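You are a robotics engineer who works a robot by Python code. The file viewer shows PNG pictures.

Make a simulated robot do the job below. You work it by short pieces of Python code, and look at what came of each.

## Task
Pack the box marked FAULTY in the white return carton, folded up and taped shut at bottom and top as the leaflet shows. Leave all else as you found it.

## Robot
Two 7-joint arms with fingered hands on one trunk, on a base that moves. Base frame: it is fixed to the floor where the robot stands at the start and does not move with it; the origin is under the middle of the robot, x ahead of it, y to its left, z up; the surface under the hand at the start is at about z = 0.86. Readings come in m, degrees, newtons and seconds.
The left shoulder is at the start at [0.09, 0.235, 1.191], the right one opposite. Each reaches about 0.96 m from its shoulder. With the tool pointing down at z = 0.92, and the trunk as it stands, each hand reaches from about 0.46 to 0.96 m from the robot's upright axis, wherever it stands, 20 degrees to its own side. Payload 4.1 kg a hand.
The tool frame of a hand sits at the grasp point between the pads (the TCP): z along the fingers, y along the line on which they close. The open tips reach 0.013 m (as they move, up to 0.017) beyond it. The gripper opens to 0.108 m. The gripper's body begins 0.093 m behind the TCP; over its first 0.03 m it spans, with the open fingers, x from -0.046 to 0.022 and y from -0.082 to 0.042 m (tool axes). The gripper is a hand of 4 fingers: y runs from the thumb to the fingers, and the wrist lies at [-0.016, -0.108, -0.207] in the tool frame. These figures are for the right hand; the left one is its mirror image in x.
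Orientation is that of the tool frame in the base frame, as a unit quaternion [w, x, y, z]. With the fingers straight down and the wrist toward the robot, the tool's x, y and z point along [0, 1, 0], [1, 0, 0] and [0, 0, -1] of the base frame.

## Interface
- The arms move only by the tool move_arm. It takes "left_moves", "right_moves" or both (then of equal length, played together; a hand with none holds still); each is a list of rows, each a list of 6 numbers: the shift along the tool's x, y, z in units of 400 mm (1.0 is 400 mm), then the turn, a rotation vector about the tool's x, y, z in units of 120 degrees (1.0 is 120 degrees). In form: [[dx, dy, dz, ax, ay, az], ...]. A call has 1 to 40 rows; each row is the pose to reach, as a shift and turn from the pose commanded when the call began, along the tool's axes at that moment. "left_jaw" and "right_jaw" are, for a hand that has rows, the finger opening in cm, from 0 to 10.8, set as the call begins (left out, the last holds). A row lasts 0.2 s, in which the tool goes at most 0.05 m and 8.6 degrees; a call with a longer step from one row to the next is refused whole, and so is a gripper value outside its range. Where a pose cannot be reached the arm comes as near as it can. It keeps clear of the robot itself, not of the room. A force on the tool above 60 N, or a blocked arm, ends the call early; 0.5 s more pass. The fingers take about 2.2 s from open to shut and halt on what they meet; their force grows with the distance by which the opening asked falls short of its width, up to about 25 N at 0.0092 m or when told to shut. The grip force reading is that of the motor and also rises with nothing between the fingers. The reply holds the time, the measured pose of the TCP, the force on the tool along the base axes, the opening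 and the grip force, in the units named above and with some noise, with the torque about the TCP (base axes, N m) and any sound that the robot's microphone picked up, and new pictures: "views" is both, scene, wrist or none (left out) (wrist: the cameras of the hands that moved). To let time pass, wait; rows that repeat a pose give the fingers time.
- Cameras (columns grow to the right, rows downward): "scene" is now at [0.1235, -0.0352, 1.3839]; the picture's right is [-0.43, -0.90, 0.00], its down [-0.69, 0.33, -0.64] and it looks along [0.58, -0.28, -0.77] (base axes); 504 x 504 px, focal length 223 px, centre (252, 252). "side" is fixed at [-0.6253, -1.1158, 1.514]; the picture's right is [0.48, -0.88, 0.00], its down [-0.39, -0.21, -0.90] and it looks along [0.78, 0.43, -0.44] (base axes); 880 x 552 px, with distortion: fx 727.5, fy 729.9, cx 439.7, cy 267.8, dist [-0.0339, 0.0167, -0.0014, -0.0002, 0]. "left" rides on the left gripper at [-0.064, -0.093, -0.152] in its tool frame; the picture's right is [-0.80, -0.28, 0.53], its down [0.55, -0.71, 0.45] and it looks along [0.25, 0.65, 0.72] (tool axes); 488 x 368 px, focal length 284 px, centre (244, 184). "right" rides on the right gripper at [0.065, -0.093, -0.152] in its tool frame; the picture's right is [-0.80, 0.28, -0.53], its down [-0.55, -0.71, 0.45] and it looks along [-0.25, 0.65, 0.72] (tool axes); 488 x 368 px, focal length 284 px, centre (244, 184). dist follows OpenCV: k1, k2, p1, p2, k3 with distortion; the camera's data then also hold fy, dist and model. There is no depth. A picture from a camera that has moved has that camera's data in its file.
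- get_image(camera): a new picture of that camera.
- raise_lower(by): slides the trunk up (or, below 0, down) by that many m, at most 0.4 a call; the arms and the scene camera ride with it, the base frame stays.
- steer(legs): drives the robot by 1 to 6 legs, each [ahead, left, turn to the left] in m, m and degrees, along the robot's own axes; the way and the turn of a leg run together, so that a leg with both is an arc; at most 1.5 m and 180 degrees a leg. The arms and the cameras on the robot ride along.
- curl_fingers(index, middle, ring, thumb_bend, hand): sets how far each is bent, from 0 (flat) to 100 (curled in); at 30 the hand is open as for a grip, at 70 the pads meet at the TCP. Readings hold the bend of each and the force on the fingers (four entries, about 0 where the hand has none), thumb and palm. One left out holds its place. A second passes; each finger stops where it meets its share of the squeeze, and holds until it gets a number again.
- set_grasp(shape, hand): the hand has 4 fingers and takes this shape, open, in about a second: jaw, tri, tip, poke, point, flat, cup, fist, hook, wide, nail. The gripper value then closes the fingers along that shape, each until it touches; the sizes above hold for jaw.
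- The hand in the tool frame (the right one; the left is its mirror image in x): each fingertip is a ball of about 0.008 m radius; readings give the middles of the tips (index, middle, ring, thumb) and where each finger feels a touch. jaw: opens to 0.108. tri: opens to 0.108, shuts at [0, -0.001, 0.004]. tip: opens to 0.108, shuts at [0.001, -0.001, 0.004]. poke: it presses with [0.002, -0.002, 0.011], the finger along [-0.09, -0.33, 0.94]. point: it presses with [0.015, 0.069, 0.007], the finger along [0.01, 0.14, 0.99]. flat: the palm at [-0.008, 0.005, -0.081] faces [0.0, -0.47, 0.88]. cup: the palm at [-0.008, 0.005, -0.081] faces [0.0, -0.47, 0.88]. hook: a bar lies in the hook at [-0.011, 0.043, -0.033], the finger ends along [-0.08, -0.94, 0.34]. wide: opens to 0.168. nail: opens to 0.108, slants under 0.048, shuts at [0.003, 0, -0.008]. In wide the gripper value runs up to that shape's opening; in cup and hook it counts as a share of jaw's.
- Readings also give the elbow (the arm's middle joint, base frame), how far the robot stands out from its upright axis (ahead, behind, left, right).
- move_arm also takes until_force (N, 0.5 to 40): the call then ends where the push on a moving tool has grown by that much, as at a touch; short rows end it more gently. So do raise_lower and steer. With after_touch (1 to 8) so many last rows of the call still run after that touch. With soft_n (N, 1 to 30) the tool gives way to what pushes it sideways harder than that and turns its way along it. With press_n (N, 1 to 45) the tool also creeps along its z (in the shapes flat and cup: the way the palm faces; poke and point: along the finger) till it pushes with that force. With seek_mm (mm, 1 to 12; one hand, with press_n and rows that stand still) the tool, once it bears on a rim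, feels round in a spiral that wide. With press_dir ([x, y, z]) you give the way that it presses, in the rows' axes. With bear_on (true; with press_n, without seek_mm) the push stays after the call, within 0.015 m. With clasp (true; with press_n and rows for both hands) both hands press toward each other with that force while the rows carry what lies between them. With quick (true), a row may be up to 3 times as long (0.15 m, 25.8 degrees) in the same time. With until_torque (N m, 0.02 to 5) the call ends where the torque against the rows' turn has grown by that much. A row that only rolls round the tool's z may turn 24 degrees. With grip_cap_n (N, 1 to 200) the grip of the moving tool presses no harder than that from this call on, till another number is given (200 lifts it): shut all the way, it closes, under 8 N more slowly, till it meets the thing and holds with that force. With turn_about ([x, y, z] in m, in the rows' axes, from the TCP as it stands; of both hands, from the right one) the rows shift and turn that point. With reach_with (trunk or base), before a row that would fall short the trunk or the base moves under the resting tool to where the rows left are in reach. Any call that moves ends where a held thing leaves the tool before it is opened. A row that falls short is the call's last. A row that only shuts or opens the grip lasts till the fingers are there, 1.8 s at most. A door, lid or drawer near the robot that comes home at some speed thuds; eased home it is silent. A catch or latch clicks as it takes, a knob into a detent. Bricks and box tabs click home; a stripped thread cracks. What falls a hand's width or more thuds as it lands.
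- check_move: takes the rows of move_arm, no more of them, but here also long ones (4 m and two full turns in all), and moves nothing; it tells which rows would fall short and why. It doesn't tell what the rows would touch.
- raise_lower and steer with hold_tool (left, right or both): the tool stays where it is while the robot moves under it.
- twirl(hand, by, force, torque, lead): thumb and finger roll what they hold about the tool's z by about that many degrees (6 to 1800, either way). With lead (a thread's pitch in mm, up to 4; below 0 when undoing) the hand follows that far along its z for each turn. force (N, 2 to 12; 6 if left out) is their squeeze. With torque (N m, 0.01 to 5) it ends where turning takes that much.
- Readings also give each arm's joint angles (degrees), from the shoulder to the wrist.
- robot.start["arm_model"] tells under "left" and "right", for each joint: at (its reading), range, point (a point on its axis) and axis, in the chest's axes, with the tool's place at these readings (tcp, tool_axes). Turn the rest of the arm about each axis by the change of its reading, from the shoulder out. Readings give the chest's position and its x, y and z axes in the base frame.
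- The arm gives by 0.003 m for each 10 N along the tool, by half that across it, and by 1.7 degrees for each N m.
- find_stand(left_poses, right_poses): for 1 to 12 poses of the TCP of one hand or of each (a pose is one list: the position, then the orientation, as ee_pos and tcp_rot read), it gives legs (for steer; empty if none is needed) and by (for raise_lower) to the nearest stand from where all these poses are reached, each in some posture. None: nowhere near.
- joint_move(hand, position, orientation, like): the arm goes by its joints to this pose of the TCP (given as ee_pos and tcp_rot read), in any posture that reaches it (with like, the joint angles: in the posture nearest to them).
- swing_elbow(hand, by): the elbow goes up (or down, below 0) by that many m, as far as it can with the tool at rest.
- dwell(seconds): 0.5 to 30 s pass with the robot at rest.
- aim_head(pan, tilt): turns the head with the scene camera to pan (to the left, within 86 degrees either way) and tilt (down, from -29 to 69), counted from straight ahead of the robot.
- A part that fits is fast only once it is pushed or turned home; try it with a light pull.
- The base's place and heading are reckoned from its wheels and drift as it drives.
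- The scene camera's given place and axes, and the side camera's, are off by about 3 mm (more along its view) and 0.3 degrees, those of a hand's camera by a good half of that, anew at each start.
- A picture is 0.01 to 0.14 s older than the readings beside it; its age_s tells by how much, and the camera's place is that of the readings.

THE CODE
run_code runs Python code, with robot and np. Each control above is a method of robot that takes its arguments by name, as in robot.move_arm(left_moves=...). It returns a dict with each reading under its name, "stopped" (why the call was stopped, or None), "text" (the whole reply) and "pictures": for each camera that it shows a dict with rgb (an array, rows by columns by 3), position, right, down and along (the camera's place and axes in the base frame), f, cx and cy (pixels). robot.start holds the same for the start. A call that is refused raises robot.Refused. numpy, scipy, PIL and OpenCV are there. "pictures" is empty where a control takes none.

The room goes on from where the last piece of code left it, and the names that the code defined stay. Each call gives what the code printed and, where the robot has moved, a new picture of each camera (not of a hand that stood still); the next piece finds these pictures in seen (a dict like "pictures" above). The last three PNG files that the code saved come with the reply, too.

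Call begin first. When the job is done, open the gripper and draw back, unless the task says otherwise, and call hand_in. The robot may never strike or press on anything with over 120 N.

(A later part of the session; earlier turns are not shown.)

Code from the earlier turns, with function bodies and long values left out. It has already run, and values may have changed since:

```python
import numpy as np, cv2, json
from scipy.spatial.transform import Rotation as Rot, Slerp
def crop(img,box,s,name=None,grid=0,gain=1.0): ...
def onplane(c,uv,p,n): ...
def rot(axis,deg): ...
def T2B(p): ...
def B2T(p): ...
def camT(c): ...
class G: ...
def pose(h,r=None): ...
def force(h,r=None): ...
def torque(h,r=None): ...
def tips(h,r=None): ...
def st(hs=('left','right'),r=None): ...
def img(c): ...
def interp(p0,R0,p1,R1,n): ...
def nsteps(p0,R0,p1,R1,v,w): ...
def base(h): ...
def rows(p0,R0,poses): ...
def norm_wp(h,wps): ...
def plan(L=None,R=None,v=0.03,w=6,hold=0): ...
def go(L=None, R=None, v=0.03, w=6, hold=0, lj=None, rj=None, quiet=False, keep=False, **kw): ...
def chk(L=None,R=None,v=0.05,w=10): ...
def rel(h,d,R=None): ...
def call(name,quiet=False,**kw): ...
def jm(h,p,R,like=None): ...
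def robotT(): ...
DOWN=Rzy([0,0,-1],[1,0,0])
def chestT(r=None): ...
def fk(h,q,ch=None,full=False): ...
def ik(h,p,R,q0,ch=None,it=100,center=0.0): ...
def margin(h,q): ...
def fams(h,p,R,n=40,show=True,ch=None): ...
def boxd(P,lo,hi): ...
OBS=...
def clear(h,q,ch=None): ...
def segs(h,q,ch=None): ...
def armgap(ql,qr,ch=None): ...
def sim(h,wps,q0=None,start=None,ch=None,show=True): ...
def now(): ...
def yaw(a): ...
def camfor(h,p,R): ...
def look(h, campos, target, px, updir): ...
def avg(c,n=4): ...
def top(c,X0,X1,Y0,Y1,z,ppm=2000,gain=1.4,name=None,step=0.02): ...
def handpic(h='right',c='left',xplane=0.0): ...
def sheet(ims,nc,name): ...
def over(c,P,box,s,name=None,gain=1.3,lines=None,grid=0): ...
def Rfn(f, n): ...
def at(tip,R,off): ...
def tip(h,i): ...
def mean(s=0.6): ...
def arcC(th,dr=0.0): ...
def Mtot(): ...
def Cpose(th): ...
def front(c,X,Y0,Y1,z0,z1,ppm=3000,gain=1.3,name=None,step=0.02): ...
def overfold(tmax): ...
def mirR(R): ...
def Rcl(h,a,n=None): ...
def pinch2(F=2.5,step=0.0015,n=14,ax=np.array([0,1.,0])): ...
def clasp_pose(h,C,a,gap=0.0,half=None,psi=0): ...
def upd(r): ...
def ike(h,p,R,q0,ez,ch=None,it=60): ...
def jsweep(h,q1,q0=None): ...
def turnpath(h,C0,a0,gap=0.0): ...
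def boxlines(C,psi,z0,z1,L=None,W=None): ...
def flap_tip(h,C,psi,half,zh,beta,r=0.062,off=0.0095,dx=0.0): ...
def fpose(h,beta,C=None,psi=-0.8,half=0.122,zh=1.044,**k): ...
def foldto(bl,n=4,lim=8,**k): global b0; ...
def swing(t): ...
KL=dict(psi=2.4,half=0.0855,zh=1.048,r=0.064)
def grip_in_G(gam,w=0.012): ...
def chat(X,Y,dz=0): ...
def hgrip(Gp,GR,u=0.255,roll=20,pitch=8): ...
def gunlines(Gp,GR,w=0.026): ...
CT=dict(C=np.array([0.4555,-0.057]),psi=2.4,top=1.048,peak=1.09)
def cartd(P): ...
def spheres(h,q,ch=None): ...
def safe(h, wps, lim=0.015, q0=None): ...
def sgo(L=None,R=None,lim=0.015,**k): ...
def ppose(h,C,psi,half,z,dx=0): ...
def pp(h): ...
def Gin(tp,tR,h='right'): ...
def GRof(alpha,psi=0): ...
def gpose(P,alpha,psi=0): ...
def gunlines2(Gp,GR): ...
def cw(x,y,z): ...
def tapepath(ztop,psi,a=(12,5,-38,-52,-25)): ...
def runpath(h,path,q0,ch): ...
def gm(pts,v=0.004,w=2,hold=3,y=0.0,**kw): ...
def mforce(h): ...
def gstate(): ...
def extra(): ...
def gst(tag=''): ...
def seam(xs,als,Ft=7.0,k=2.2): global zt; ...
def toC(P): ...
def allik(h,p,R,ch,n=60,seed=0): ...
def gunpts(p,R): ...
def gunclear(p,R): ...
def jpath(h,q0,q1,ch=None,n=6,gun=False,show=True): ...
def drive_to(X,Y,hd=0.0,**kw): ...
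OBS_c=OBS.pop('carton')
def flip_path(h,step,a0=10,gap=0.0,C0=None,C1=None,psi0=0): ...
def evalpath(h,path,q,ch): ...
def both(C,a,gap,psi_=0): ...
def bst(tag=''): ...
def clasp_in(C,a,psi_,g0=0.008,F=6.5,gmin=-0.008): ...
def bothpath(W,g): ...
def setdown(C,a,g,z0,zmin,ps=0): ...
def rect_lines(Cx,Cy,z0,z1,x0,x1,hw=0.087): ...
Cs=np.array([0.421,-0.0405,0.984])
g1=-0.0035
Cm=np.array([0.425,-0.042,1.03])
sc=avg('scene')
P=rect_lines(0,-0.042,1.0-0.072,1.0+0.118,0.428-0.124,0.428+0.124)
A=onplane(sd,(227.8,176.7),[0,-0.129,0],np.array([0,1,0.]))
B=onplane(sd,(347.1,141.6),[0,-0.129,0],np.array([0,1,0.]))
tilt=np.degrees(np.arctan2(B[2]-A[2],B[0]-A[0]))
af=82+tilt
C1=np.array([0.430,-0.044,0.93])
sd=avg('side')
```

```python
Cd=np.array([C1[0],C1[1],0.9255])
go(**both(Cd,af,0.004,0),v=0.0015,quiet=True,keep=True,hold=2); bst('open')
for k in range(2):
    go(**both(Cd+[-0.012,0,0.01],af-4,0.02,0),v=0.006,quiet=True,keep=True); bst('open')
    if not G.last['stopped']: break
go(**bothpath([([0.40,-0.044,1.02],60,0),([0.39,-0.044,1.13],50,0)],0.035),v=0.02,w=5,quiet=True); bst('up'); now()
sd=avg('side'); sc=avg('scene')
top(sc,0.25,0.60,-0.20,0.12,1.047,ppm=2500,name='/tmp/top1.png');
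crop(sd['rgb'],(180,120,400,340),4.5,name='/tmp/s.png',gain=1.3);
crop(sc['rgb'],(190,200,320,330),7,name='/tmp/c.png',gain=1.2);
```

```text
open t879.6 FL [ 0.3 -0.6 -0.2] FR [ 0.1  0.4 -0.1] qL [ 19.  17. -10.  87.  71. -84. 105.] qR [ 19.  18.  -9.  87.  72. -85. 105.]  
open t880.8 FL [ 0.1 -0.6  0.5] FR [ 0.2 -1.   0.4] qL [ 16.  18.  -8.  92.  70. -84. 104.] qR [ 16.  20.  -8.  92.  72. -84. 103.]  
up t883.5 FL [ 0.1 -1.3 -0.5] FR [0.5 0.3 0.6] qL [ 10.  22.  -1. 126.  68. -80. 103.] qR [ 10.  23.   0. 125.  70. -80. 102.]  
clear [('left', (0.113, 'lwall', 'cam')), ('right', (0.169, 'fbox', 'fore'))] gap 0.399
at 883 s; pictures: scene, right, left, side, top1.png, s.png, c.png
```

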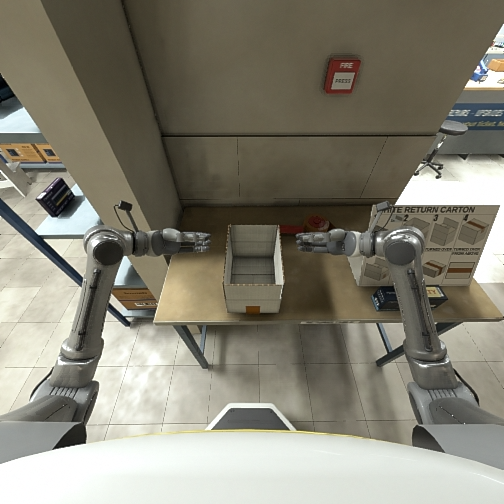

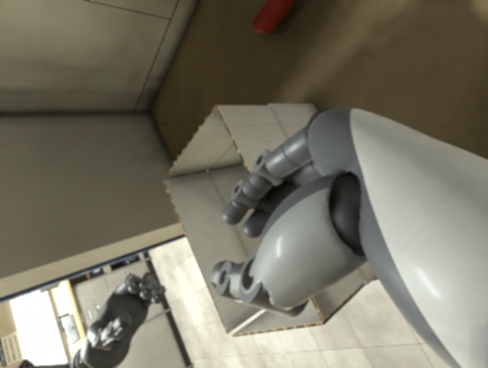

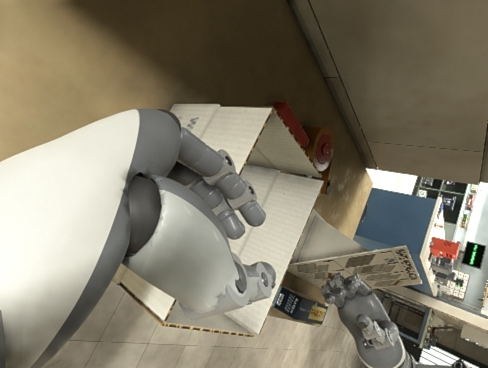

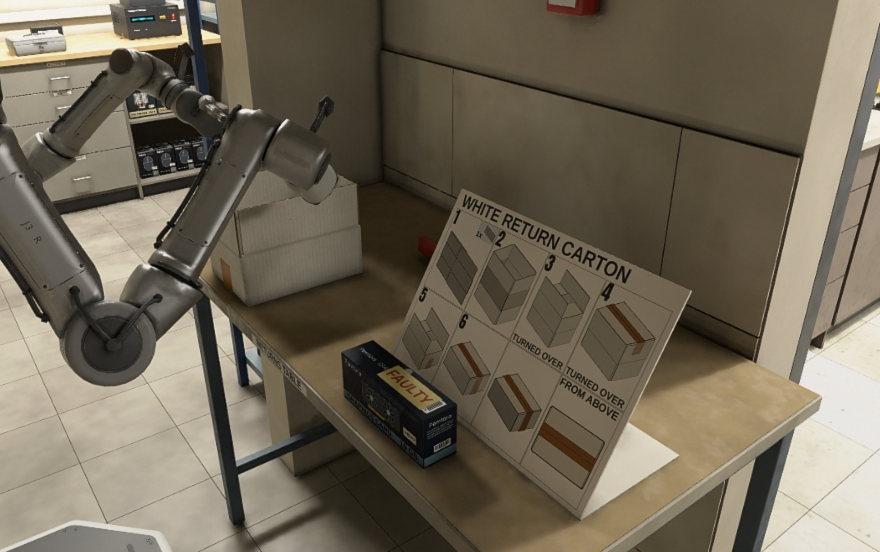

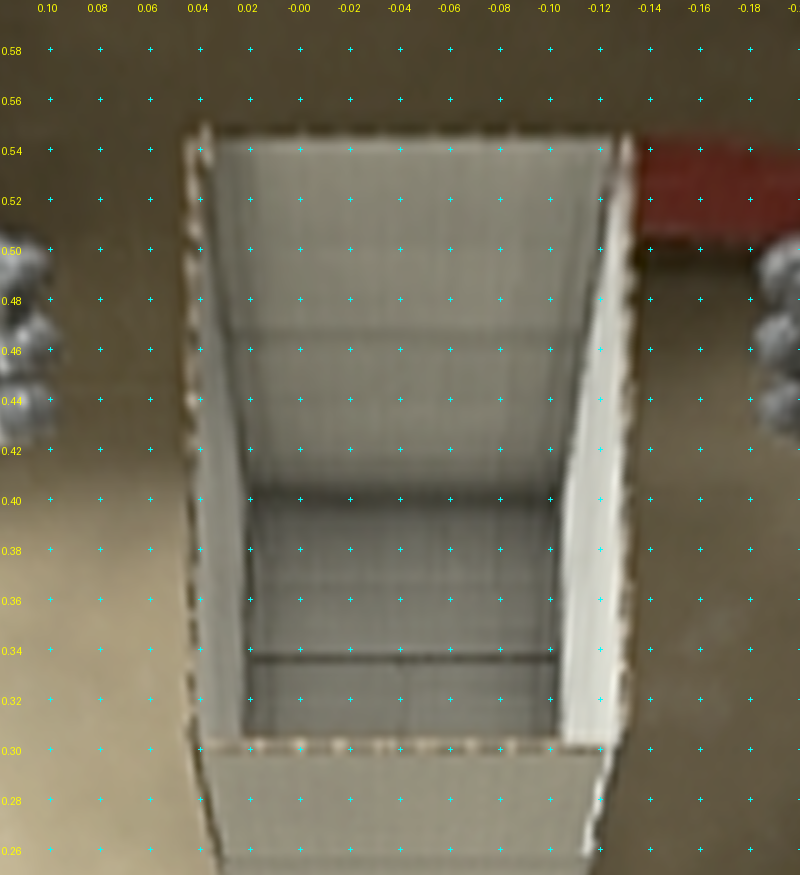

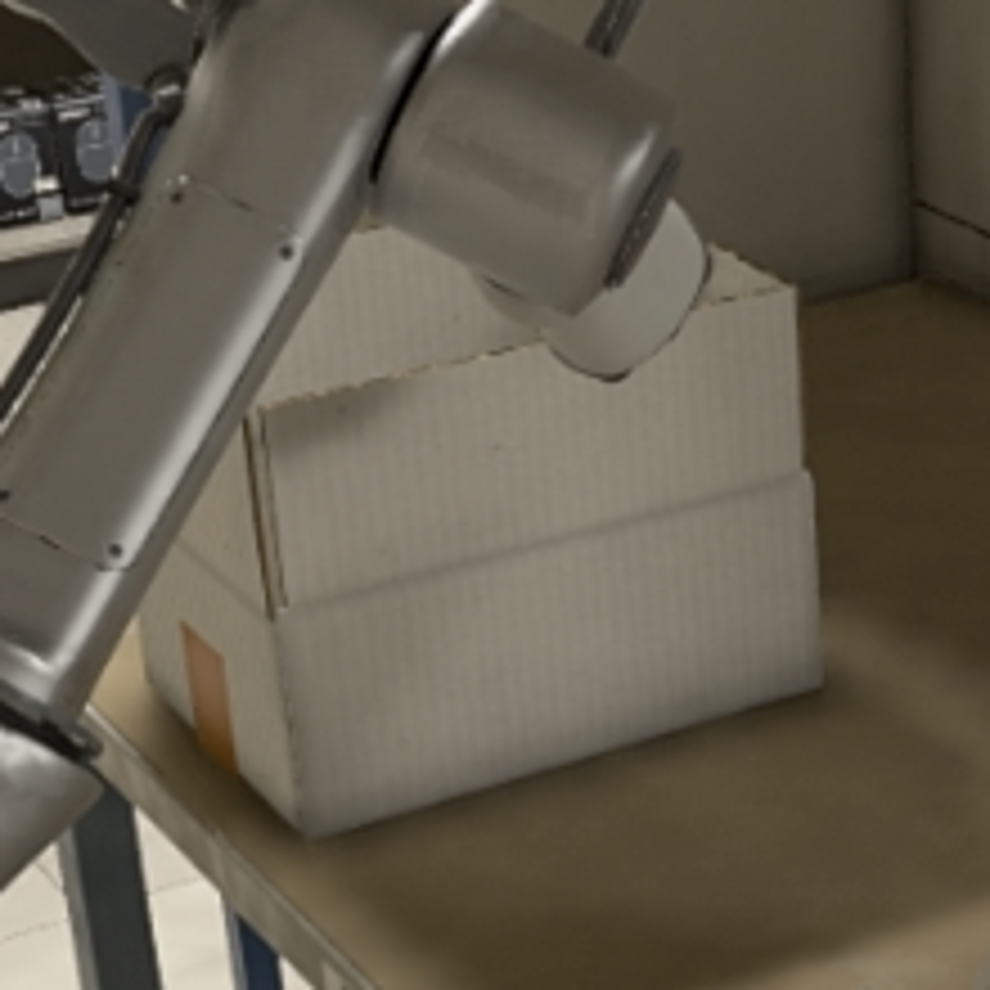

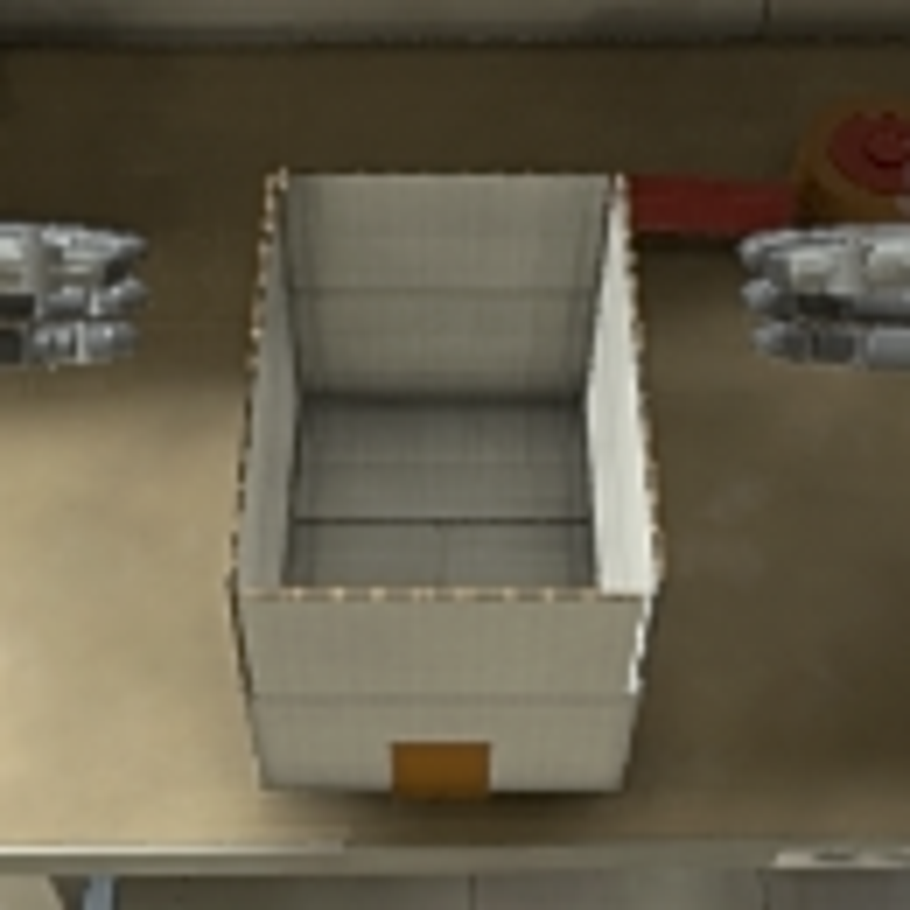

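```python
CT['C']=np.array([0.4232,-0.0432]); CT['psi']=0.0; psi=0.0; CT['top']=1.05; CT['peak']=1.05
OBS['carton']=OBS_c
Rb=rot([0,1,0],12)@DOWN; print(Rb)
pb=np.array([0.338,-0.569,0.936-0.022])
Rb2=yaw(90)@Rb
pin=cw(0,0,0.921)
wp=[(np.array([0.37,-0.30,1.15]),Rot.from_rotvec(0.5*Rot.from_matrix(Rb@pose('right')[1].T).as_rotvec()).as_matrix()@pose('right')[1]),(pb+[0,0.08,0.16],Rb),(pb+[0,0,0.08],Rb),(pb,Rb),(pb+[-0.005,0,0.12],Rb),(np.array([0.35,-0.36,1.13]),yaw(30)@Rb),(cw(0,0,1.14),Rb2),(pin,Rb2)]
qs=sim('right',wp)
wl=[(np.array([0.36,0.16,1.16]),pose('left')[1])]
sim('left',wl);
```

```text
[[ 0.      0.9781 -0.2079]
 [ 1.      0.      0.    ]
 [ 0.     -0.2079 -0.9781]]
right q [ 19.  55.  -6. 126.  78. -87.  78.] margin 18 err 0.0 clear (0.154, 'leaflet', 'hand') elb [ 0.05 -0.58  1.19]
right q [  5.  75. -13. 126.  57. -73.  42.] margin 18 err 0.0 clear (0.15, 'leaflet', 'hand') elb [-0.04 -0.64  1.28]
right q [ -1.  73. -15. 112.  56. -60.  29.] margin 22 err 0.0 clear (0.118, 'leaflet', 'hand') elb [-0.06 -0.64  1.26]
right q [  0.  66. -21. 104.  50. -55.  27.] margin 36 err 0.0 clear (0.04, 'fbox', 'hand') elb [-0.06 -0.62  1.21]
right q [ -2.  79. -13. 115.  61. -60.  31.] margin 29 err 0.0 clear (0.07, 'fbox', 'hand') elb [-0.06 -0.65  1.3 ]
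right q [ 27.  74. -27. 133.  69. -76.  28.] margin 11 err 0.0 clear (0.147, 'leaflet', 'hand') elb [ 0.05 -0.63  1.3 ]
right q [ 67.  36. -56. 106.  83. -79. -12.] margin 12 err 0.0 clear (0.15, 'carton', 'hand') elb [ 0.28 -0.4   1.3 ]
right q [ 54.  29. -69.  92.  69. -62. -22.] margin 39 err 0.0 clear (-0.066, 'carton', 'hand') elb [ 0.24 -0.38  1.2 ]
left q [  6.  31.   7. 130.  80. -80. 103.] margin 14 err 0.0 clear (0.119, 'lwall', 'cam') elb [-0.02  0.4   1.06]
at 883 s; pictures: none, as the robot has not moved
```

```python
go(L=wl,R=wp[0],v=0.025,w=6,quiet=True,rj=8.8); now()
sc=avg('scene')
go(R=wp[1:3],v=0.025,w=6,quiet=True); now(); st(['right'])
rc=avg('right')
top(sc,0.26,0.44,-0.72,-0.42,0.936,ppm=3000,name='/tmp/t1.png');
top(rc,0.26,0.44,-0.72,-0.42,0.936,ppm=3000,name='/tmp/t2.png');
```

```text
clear [('left', (0.14, 'lwall', 'hand')), ('right', (0.161, 'leaflet', 'hand'))] gap 0.476
clear [('left', (0.139, 'lwall', 'hand')), ('right', (0.119, 'leaflet', 'hand'))] gap 0.494
t 889.5 stopped: None
  right p [ 0.3406 -0.5684  0.994 ] z [-0.2   0.   -0.98] y [ 0.98  0.01 -0.2 ] F [-0.2 -0.2 -0.3] Tq [-0.01 -0.04 -0.03] open 0.0847 grip 0.1 ff [0.0, 0.0, 0.0, 0.0, 0.1, 0.0]
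     q [-1.9, 59.7, -2.5, 111.7, 51.8, -73.1, 20.0] elbow [-0.067 -0.607  1.184]
  | right joints allow a turn about the tool's z of: [70.0, -190.0]
at 890 s; pictures: scene, right, left, side, t1.png, t2.png
```

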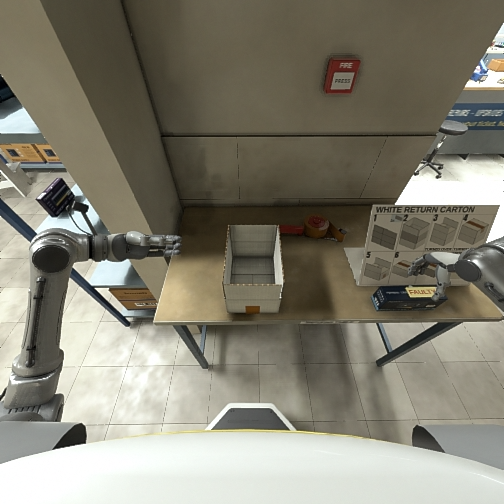

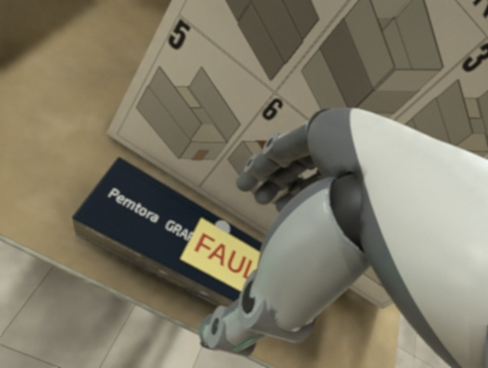

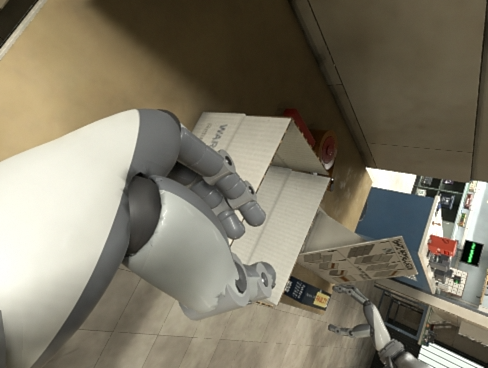

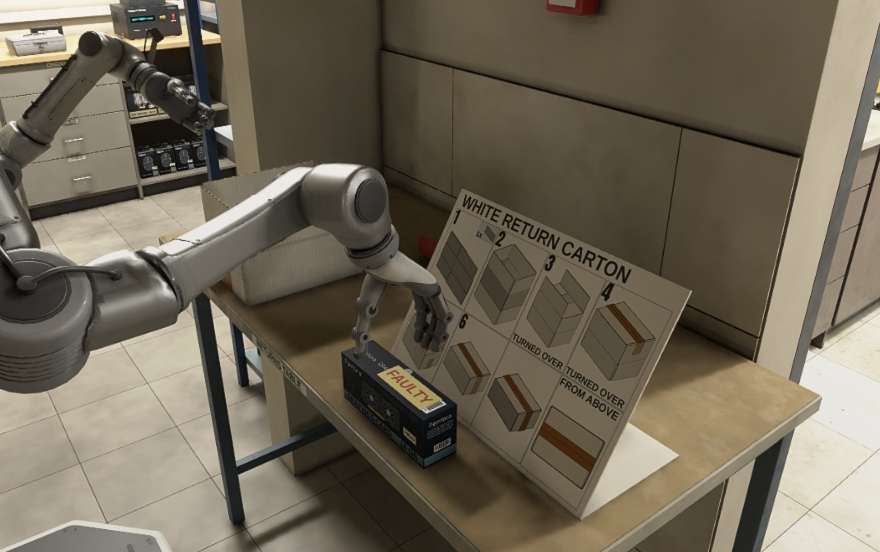

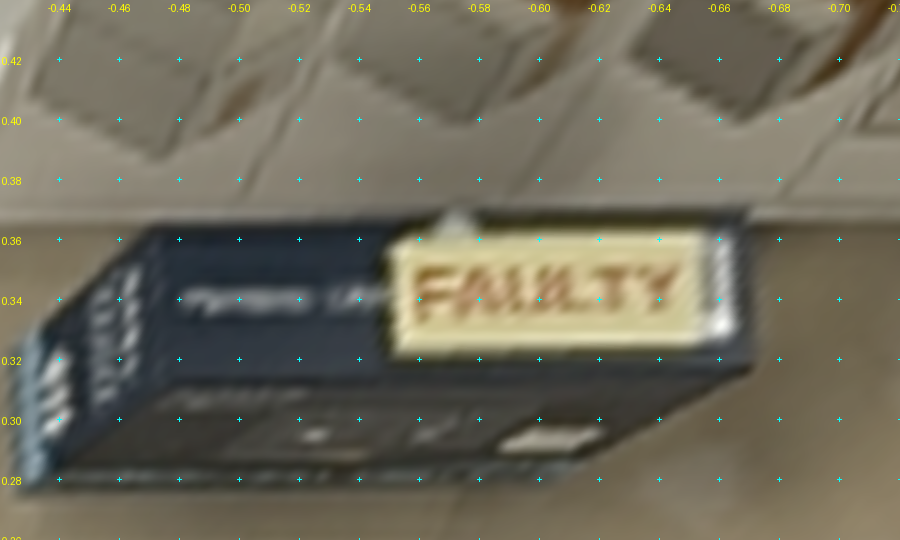

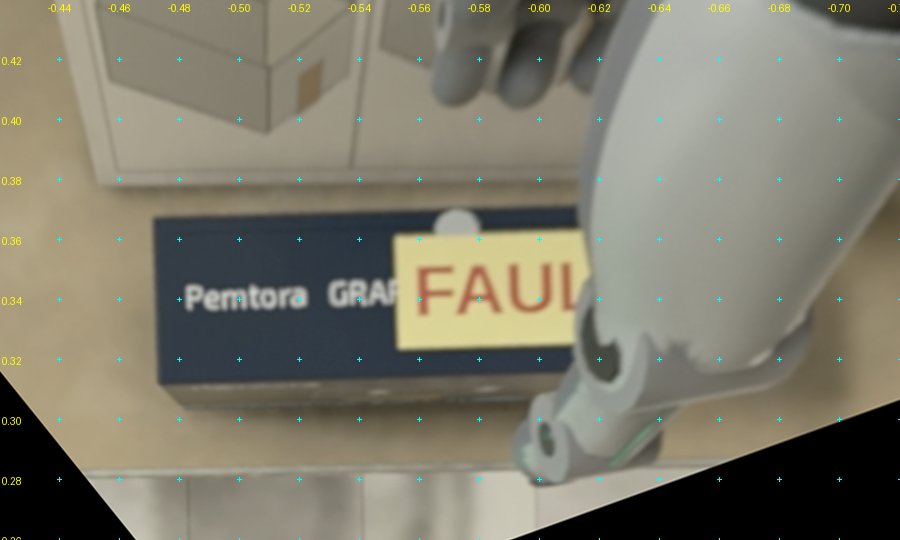

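```python
Rb=yaw(1.7)@rot([0,1,0],12)@DOWN
pb=np.array([0.3428,-0.567,0.914])
go(R=[(pb+[0,0,0.06],Rb),(pb,Rb)],v=0.008,until_force=4,quiet=True,keep=True); print(G.last['stopped'],pose('right')[0])
if not G.last['stopped']:
    go(R=(pb,Rb),hold=10,rj=3.5,grip_cap_n=20,keep=True)
    go(R=(pb+[0,0,0.03],Rb),v=0.006,hold=4,keep=True)
    print(mforce('right'))
rc=avg('right')
top(rc,0.26,0.44,-0.72,-0.42,0.966,ppm=3000,name='/tmp/t2.png');
```

```text
None [ 0.3414 -0.5679  0.9129]
t 896.6 stopped: None
  right p [ 0.3416 -0.5679  0.9127] z [-0.21 -0.01 -0.98] y [ 0.98  0.03 -0.21] F [-0.3  0.2 -0.8] Tq [ 0.01 -0.12  0.02] open 0.05 grip 20.5 ff [10.3, 6.3, 3.1, 0.0, 19.2, 0.0]
     q [-1.6, 54.2, -8.4, 103.5, 46.6, -65.4, 15.1] elbow [-0.069 -0.585  1.154]
  | right_touch: [[0.0092, 0.0284, 0.0048], [-0.0094, 0.0292, 0.005], [-0.0272, 0.0281, 0.001], [-0.0027, -0.0287, 0.0015]]
  | right joints allow a turn about the tool's z of: [200.0, -180.0]
  err right [-0.0012 -0.0009 -0.0013] 0.0
t 898.9 stopped: None
  right p [ 0.3428 -0.5692  0.9429] z [-0.21 -0.   -0.98] y [ 0.98  0.03 -0.21] F [ 0.6 -0.4 -3.6] Tq [ 0.02  0.05 -0.03] open 0.05 grip 20.0 ff [10.6, 5.9, 2.8, 0.0, 19.1, 0.1]
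     q [-1.4, 55.8, -6.1, 106.5, 48.5, -69.0, 16.0] elbow [-0.065 -0.594  1.163]
  | right_touch: [[0.0096, 0.0287, 0.0045], [-0.0101, 0.03, 0.0045], [-0.0271, 0.0284, 0.0008], [-0.0029, -0.028, 0.0018]]
  | right joints allow a turn about the tool's z of: [210.0, -190.0]
  err right [ 0.     -0.0022 -0.0011] 0.1
[-0.0379 -0.1596 -3.57  ]
at 899 s; pictures: scene, right, side, t2.png
```

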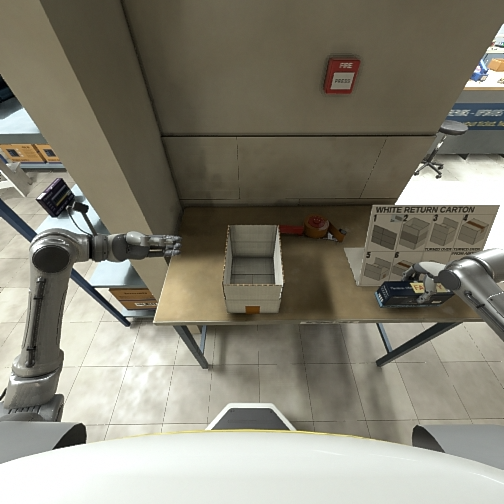

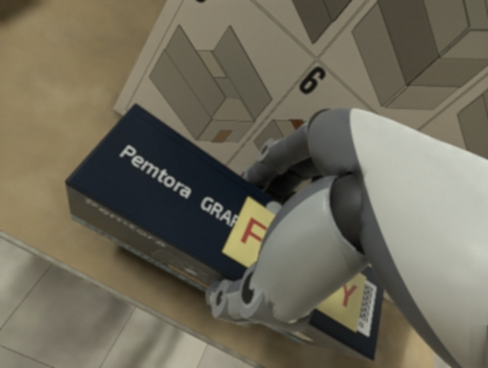

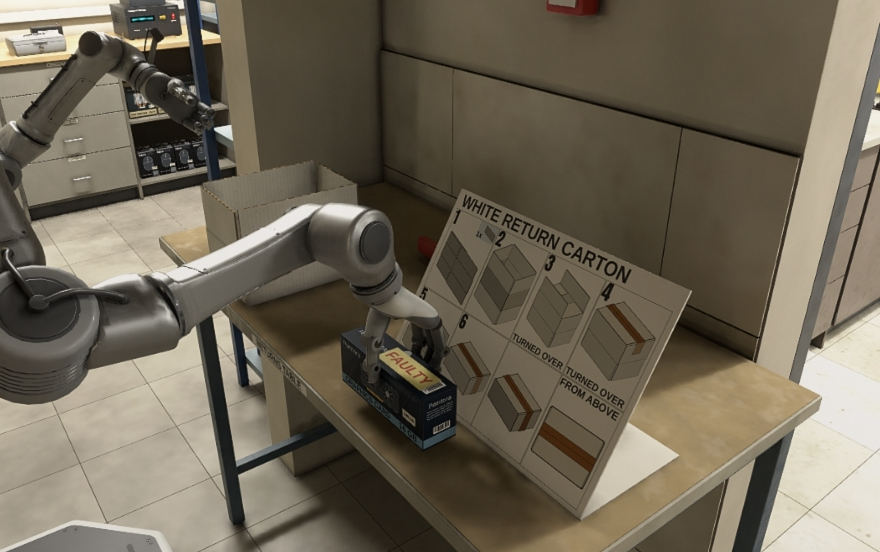

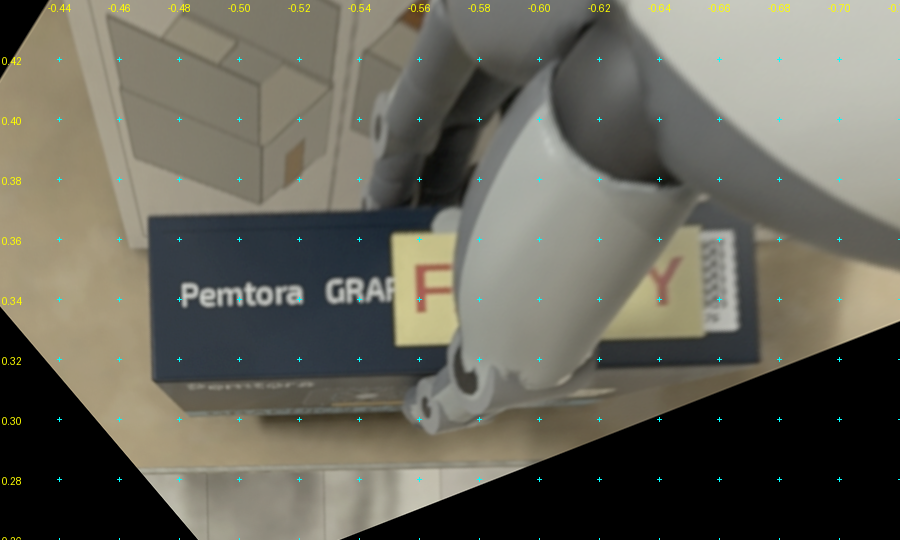

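```python
OBS_f=OBS.pop('fbox')
Rb2=yaw(88.3)@Rb
pin=cw(-0.003,0.002,0.921)
wp=[(pb+[-0.003,0.02,0.13],Rb),(np.array([0.36,-0.38,1.12]),yaw(25)@Rb),(np.array([0.40,-0.2,1.135]),yaw(60)@Rb),(np.r_[pin[:2],1.135],Rb2)]
sim('right',wp+[(pin,Rb2)])
go(R=wp,v=0.02,w=5,keep=True); now()
rc=avg('right'); sc=avg('scene')
top(rc,0.27,0.58,-0.17,0.08,1.048,ppm=2500,name='/tmp/t1.png');
top(rc,0.27,0.58,-0.17,0.08,1.157,ppm=2500,name='/tmp/t2.png');
```

```text
right q [  0.  64.  -2. 117.  56. -77.  24.] margin 27 err 0.0 clear (0.106, 'leaflet', 'hand') elb [-0.06 -0.62  1.21]
right q [ 22.  66. -18. 130.  65. -84.  25.] margin 14 err 0.0 clear (0.144, 'leaflet', 'hand') elb [ 0.04 -0.62  1.25]
right q [ 49.  52. -41. 123.  73. -84.   8.] margin 14 err 0.0 clear (0.157, 'carton', 'hand') elb [ 0.19 -0.53  1.26]
right q [ 65.  34. -54. 107.  81. -80. -11.] margin 23 err 0.0 clear (0.148, 'carton', 'hand') elb [ 0.28 -0.4   1.29]
right q [ 53.  28. -68.  92.  68. -63. -22.] margin 38 err 0.0 clear (-0.066, 'carton', 'hand') elb [ 0.24 -0.38  1.19]
t 906.5 stopped: None
  right p [ 0.4209 -0.0398  1.1344] z [-0.   -0.21 -0.98] y [-0.    0.98 -0.21] F [-0.1  0.1 -3.9] Tq [-0.01  0.04 -0.06] open 0.0489 grip 20.3 ff [9.7, 5.7, 3.0, 0.0, 18.4, 0.0]
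     q [58.0, 27.5, -42.9, 107.0, 74.5, -92.4, -13.1] elbow [ 0.265 -0.37   1.23 ]
  | right_touch: [[0.0088, 0.0288, 0.0049], [-0.0085, 0.0283, 0.0051], [-0.0274, 0.0279, 0.0009], [-0.003, -0.0282, 0.002]]
  | right joints allow a turn about the tool's z of: [170.0, -160.0]
  err right [ 0.0007  0.0014 -0.0006] 0.3
clear [('left', (0.14, 'lwall', 'hand')), ('right', (0.149, 'carton', 'hand'))] gap 0.233
at 907 s; pictures: scene, right, side, t1.png, t2.png
```

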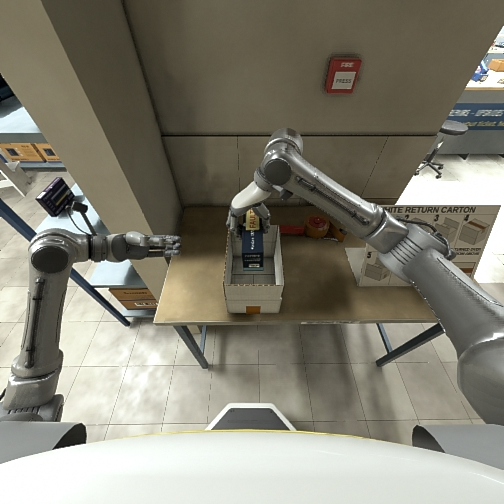

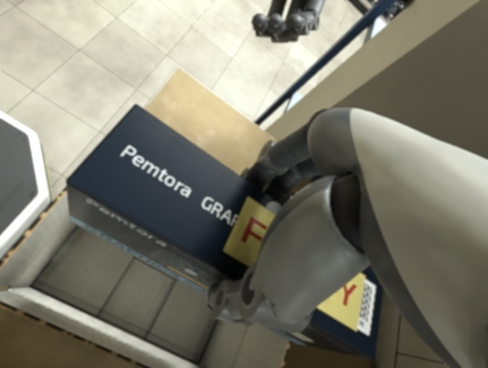

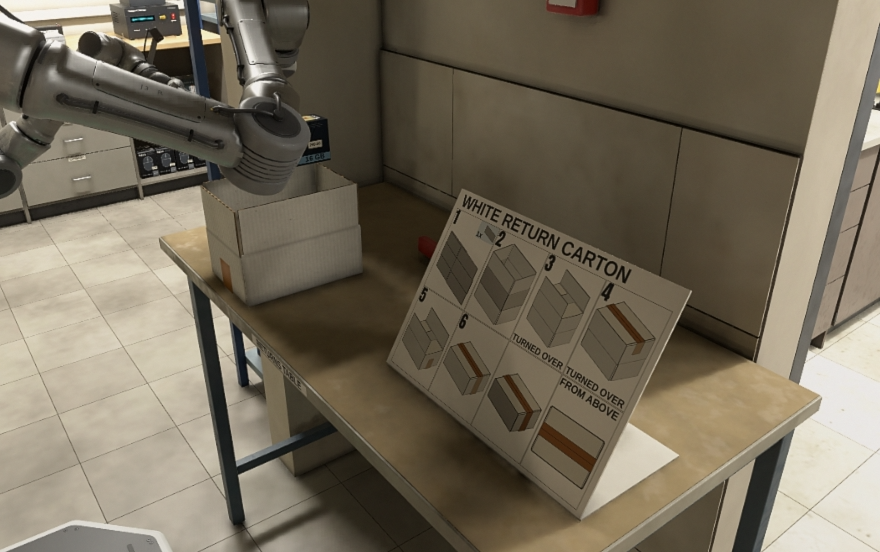

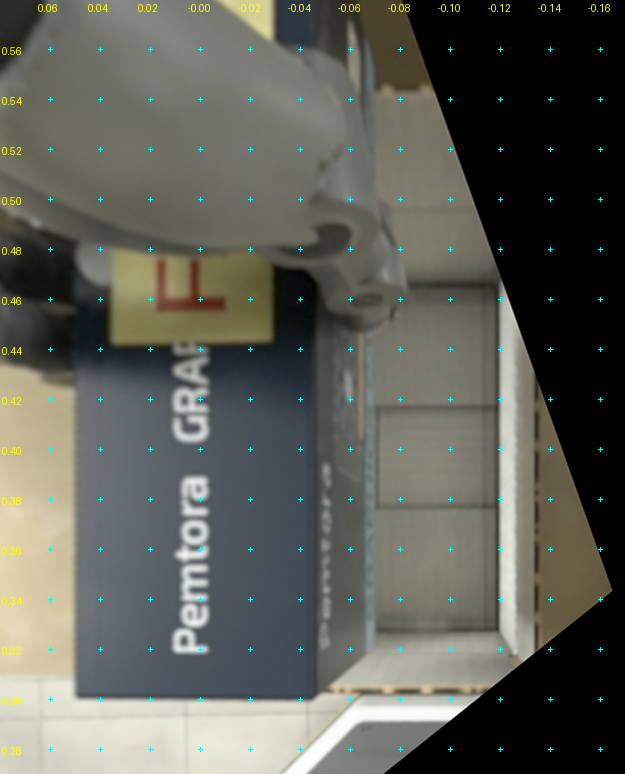

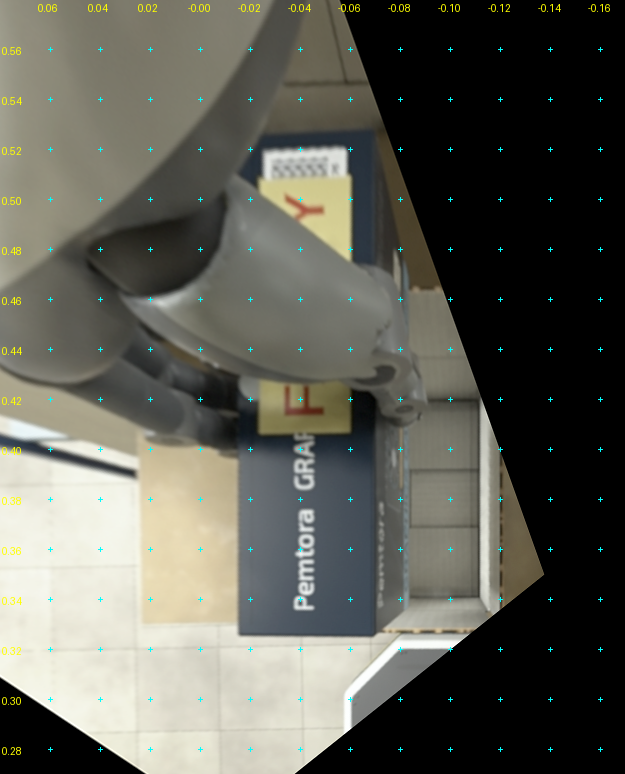

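```python
call('swing_elbow',quiet=True,hand='right',by=0.09); print(G.last['right_joint angles'],B2T(G.last['right_elbow']).round(3))
G.cmd['right']=None
pin=np.array([0.4175,-0.043,0.921])
go(R=(np.r_[pin[:2],1.12],Rb2),keep=True,quiet=True,hold=2)
go(R=(np.r_[pin[:2],1.02],Rb2),v=0.006,keep=True,until_force=3.5,quiet=True,hold=2); print(G.last['stopped'],pose('right')[0],mforce('right'))
if not G.last['stopped']:
    go(R=(np.r_[pin[:2],0.945],Rb2),v=0.005,keep=True,until_force=3.5,hold=2); print(mforce('right'))
```

```text
[68.9, 37.1, -59.0, 107.6, 83.9, -75.9, -10.1] [ 0.281 -0.409  1.311]
None [ 0.4161 -0.044   1.021 ] [-0.0195  0.2873 -4.13  ]
t 918.2 stopped: None
  right p [ 0.4162 -0.0449  0.9459] z [-0.   -0.21 -0.98] y [ 0.    0.98 -0.21] F [-0.3 -0.8 -3.7] Tq [0.04 0.04 0.  ] open 0.0489 grip 20.1 ff [10.1, 5.8, 2.5, 0.1, 18.1, 0.1]
     q [55.3, 31.3, -69.1, 97.6, 69.8, -63.2, -18.4] elbow [ 0.246 -0.396  1.211]
  | right_touch: [[0.0081, 0.0284, 0.0046], [-0.0103, 0.0283, 0.0054], [-0.027, 0.0284, 0.0], [-0.0026, -0.0278, 0.0018]]
  | right joints allow a turn about the tool's z of: [140.0, -150.0]
  err right [-0.0013 -0.0019  0.0009] 0.1
[ 0.0501 -0.0871 -4.04  ]
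at 918 s; pictures: scene, right, side
```

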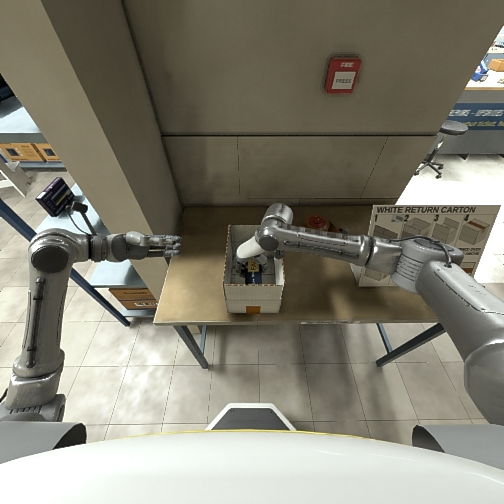

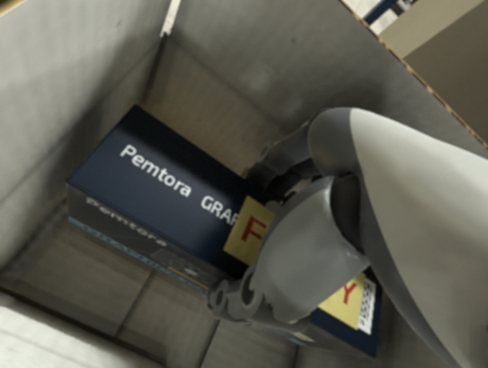

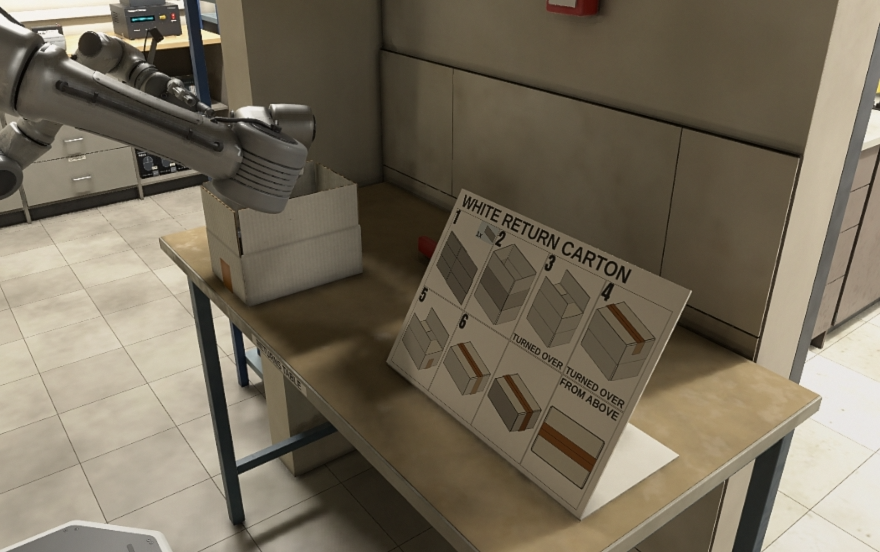

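```python
go(R=(np.r_[pin[:2],0.928],Rb2),v=0.003,keep=True,quiet=True,until_force=3.5,hold=3); print(G.last['stopped'],pose('right')[0],mforce('right'))
z=0.928
while z>0.912 and mforce('right')[2]<-0.3:
    z-=0.0015
    go(R=(np.r_[pin[:2],z],Rb2),keep=True,quiet=True,hold=3); print(round(z,4),pose('right')[0],mforce('right').round(1),torque('right').round(2))
zbox=pose('right')[0][2]
go(R=rel('right',[0,0,0]),keep=True,hold=7,rj=7.2,quiet=True); print(mforce('right'),G.last['right_opening'],G.last['right_finger forces'],G.last['stopped'])
for k in range(2):
    go(R=(np.r_[pin[:2],1.09],Rb2),v=0.005,quiet=True,until_force=2.5); print(G.last['stopped'],pose('right')[0])
    if not G.last['stopped'] or 'left the tool' not in G.last['stopped']: break
```

```text
None [ 0.4158 -0.0441  0.9279] [-0.1874 -0.0952 -3.71  ]
0.9265 [ 0.4155 -0.0443  0.9264] [-0.   0.  -3.7] [ 0.04 -0.   -0.01]
0.925 [ 0.4171 -0.0448  0.9252] [ 0.   0.1 -3.6] [ 0.02  0.02 -0.05]
0.9235 [ 0.4165 -0.0454  0.9234] [ 0.  -0.  -3.8] [0.02 0.02 0.01]
0.922 [ 0.4149 -0.0444  0.9223] [ 0.1  0.1 -1.6] [ 0.09 -0.    0.01]
0.9205 [ 0.415  -0.0446  0.9222] [-0.3  0.3 -0.2] [ 0.11  0.05 -0.01]
[-0.156 -0.092  0.05 ] 0.0713 [0.0, 0.1, 0.1, 0.0, 0.0, 0.0] None
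None [ 0.4168 -0.0465  1.0903]
at 937 s; pictures: scene, right, side
```

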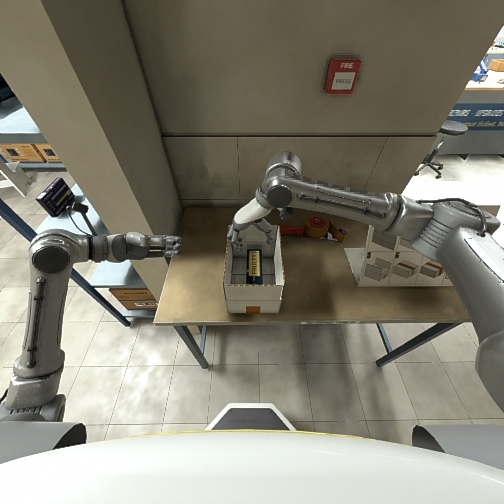

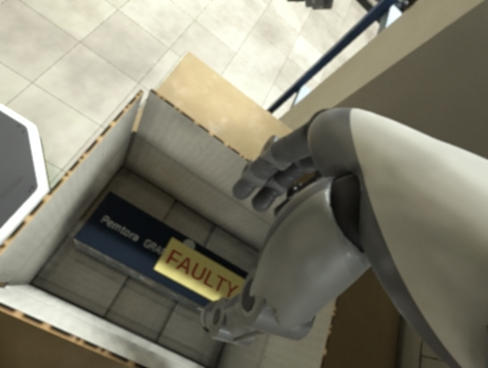

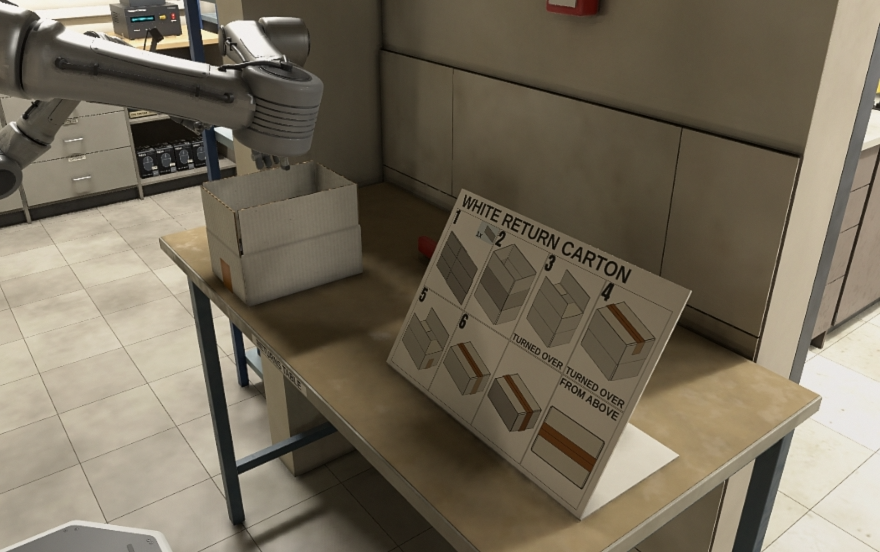

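```python
rc=avg('right'); sc=avg('scene'); sd=avg('side')
front(sc,0.2995,-0.15,0.06,0.84,1.07,ppm=3500,name='/tmp/t1.png');
front(sd,0.2995,-0.15,0.06,0.84,1.07,ppm=3500,name='/tmp/t2.png');
top(rc,0.27,0.58,-0.17,0.08,1.048,ppm=2500,name='/tmp/t3.png');
print(KL)
for b in (0,45,90):
    for h in ('right','left'):
        p,R=fpose(h,b,C=np.array([0,0.]),psi=0,half=0.0855,zh=0)
        m=1 if h=='right' else -1
        print(b,h,p.round(3),'x',R[:,0].round(2),'y',R[:,1].round(2),'z',R[:,2].round(2),'tip',(p+R@np.array([0.015*m,0.069,0.0])).round(3),'wrist',(p+R@np.array([-0.016*m,-0.108,-0.207])).round(3))
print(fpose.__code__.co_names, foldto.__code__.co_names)
```

```text
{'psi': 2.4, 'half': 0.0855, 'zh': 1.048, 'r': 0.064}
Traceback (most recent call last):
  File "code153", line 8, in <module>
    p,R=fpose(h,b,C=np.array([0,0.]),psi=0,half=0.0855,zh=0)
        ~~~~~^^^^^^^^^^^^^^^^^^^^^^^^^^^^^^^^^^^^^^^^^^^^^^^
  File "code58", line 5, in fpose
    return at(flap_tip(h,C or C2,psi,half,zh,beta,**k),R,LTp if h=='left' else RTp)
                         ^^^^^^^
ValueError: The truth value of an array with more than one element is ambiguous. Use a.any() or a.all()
at 937 s; pictures: t1.png, t2.png, t3.png
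```

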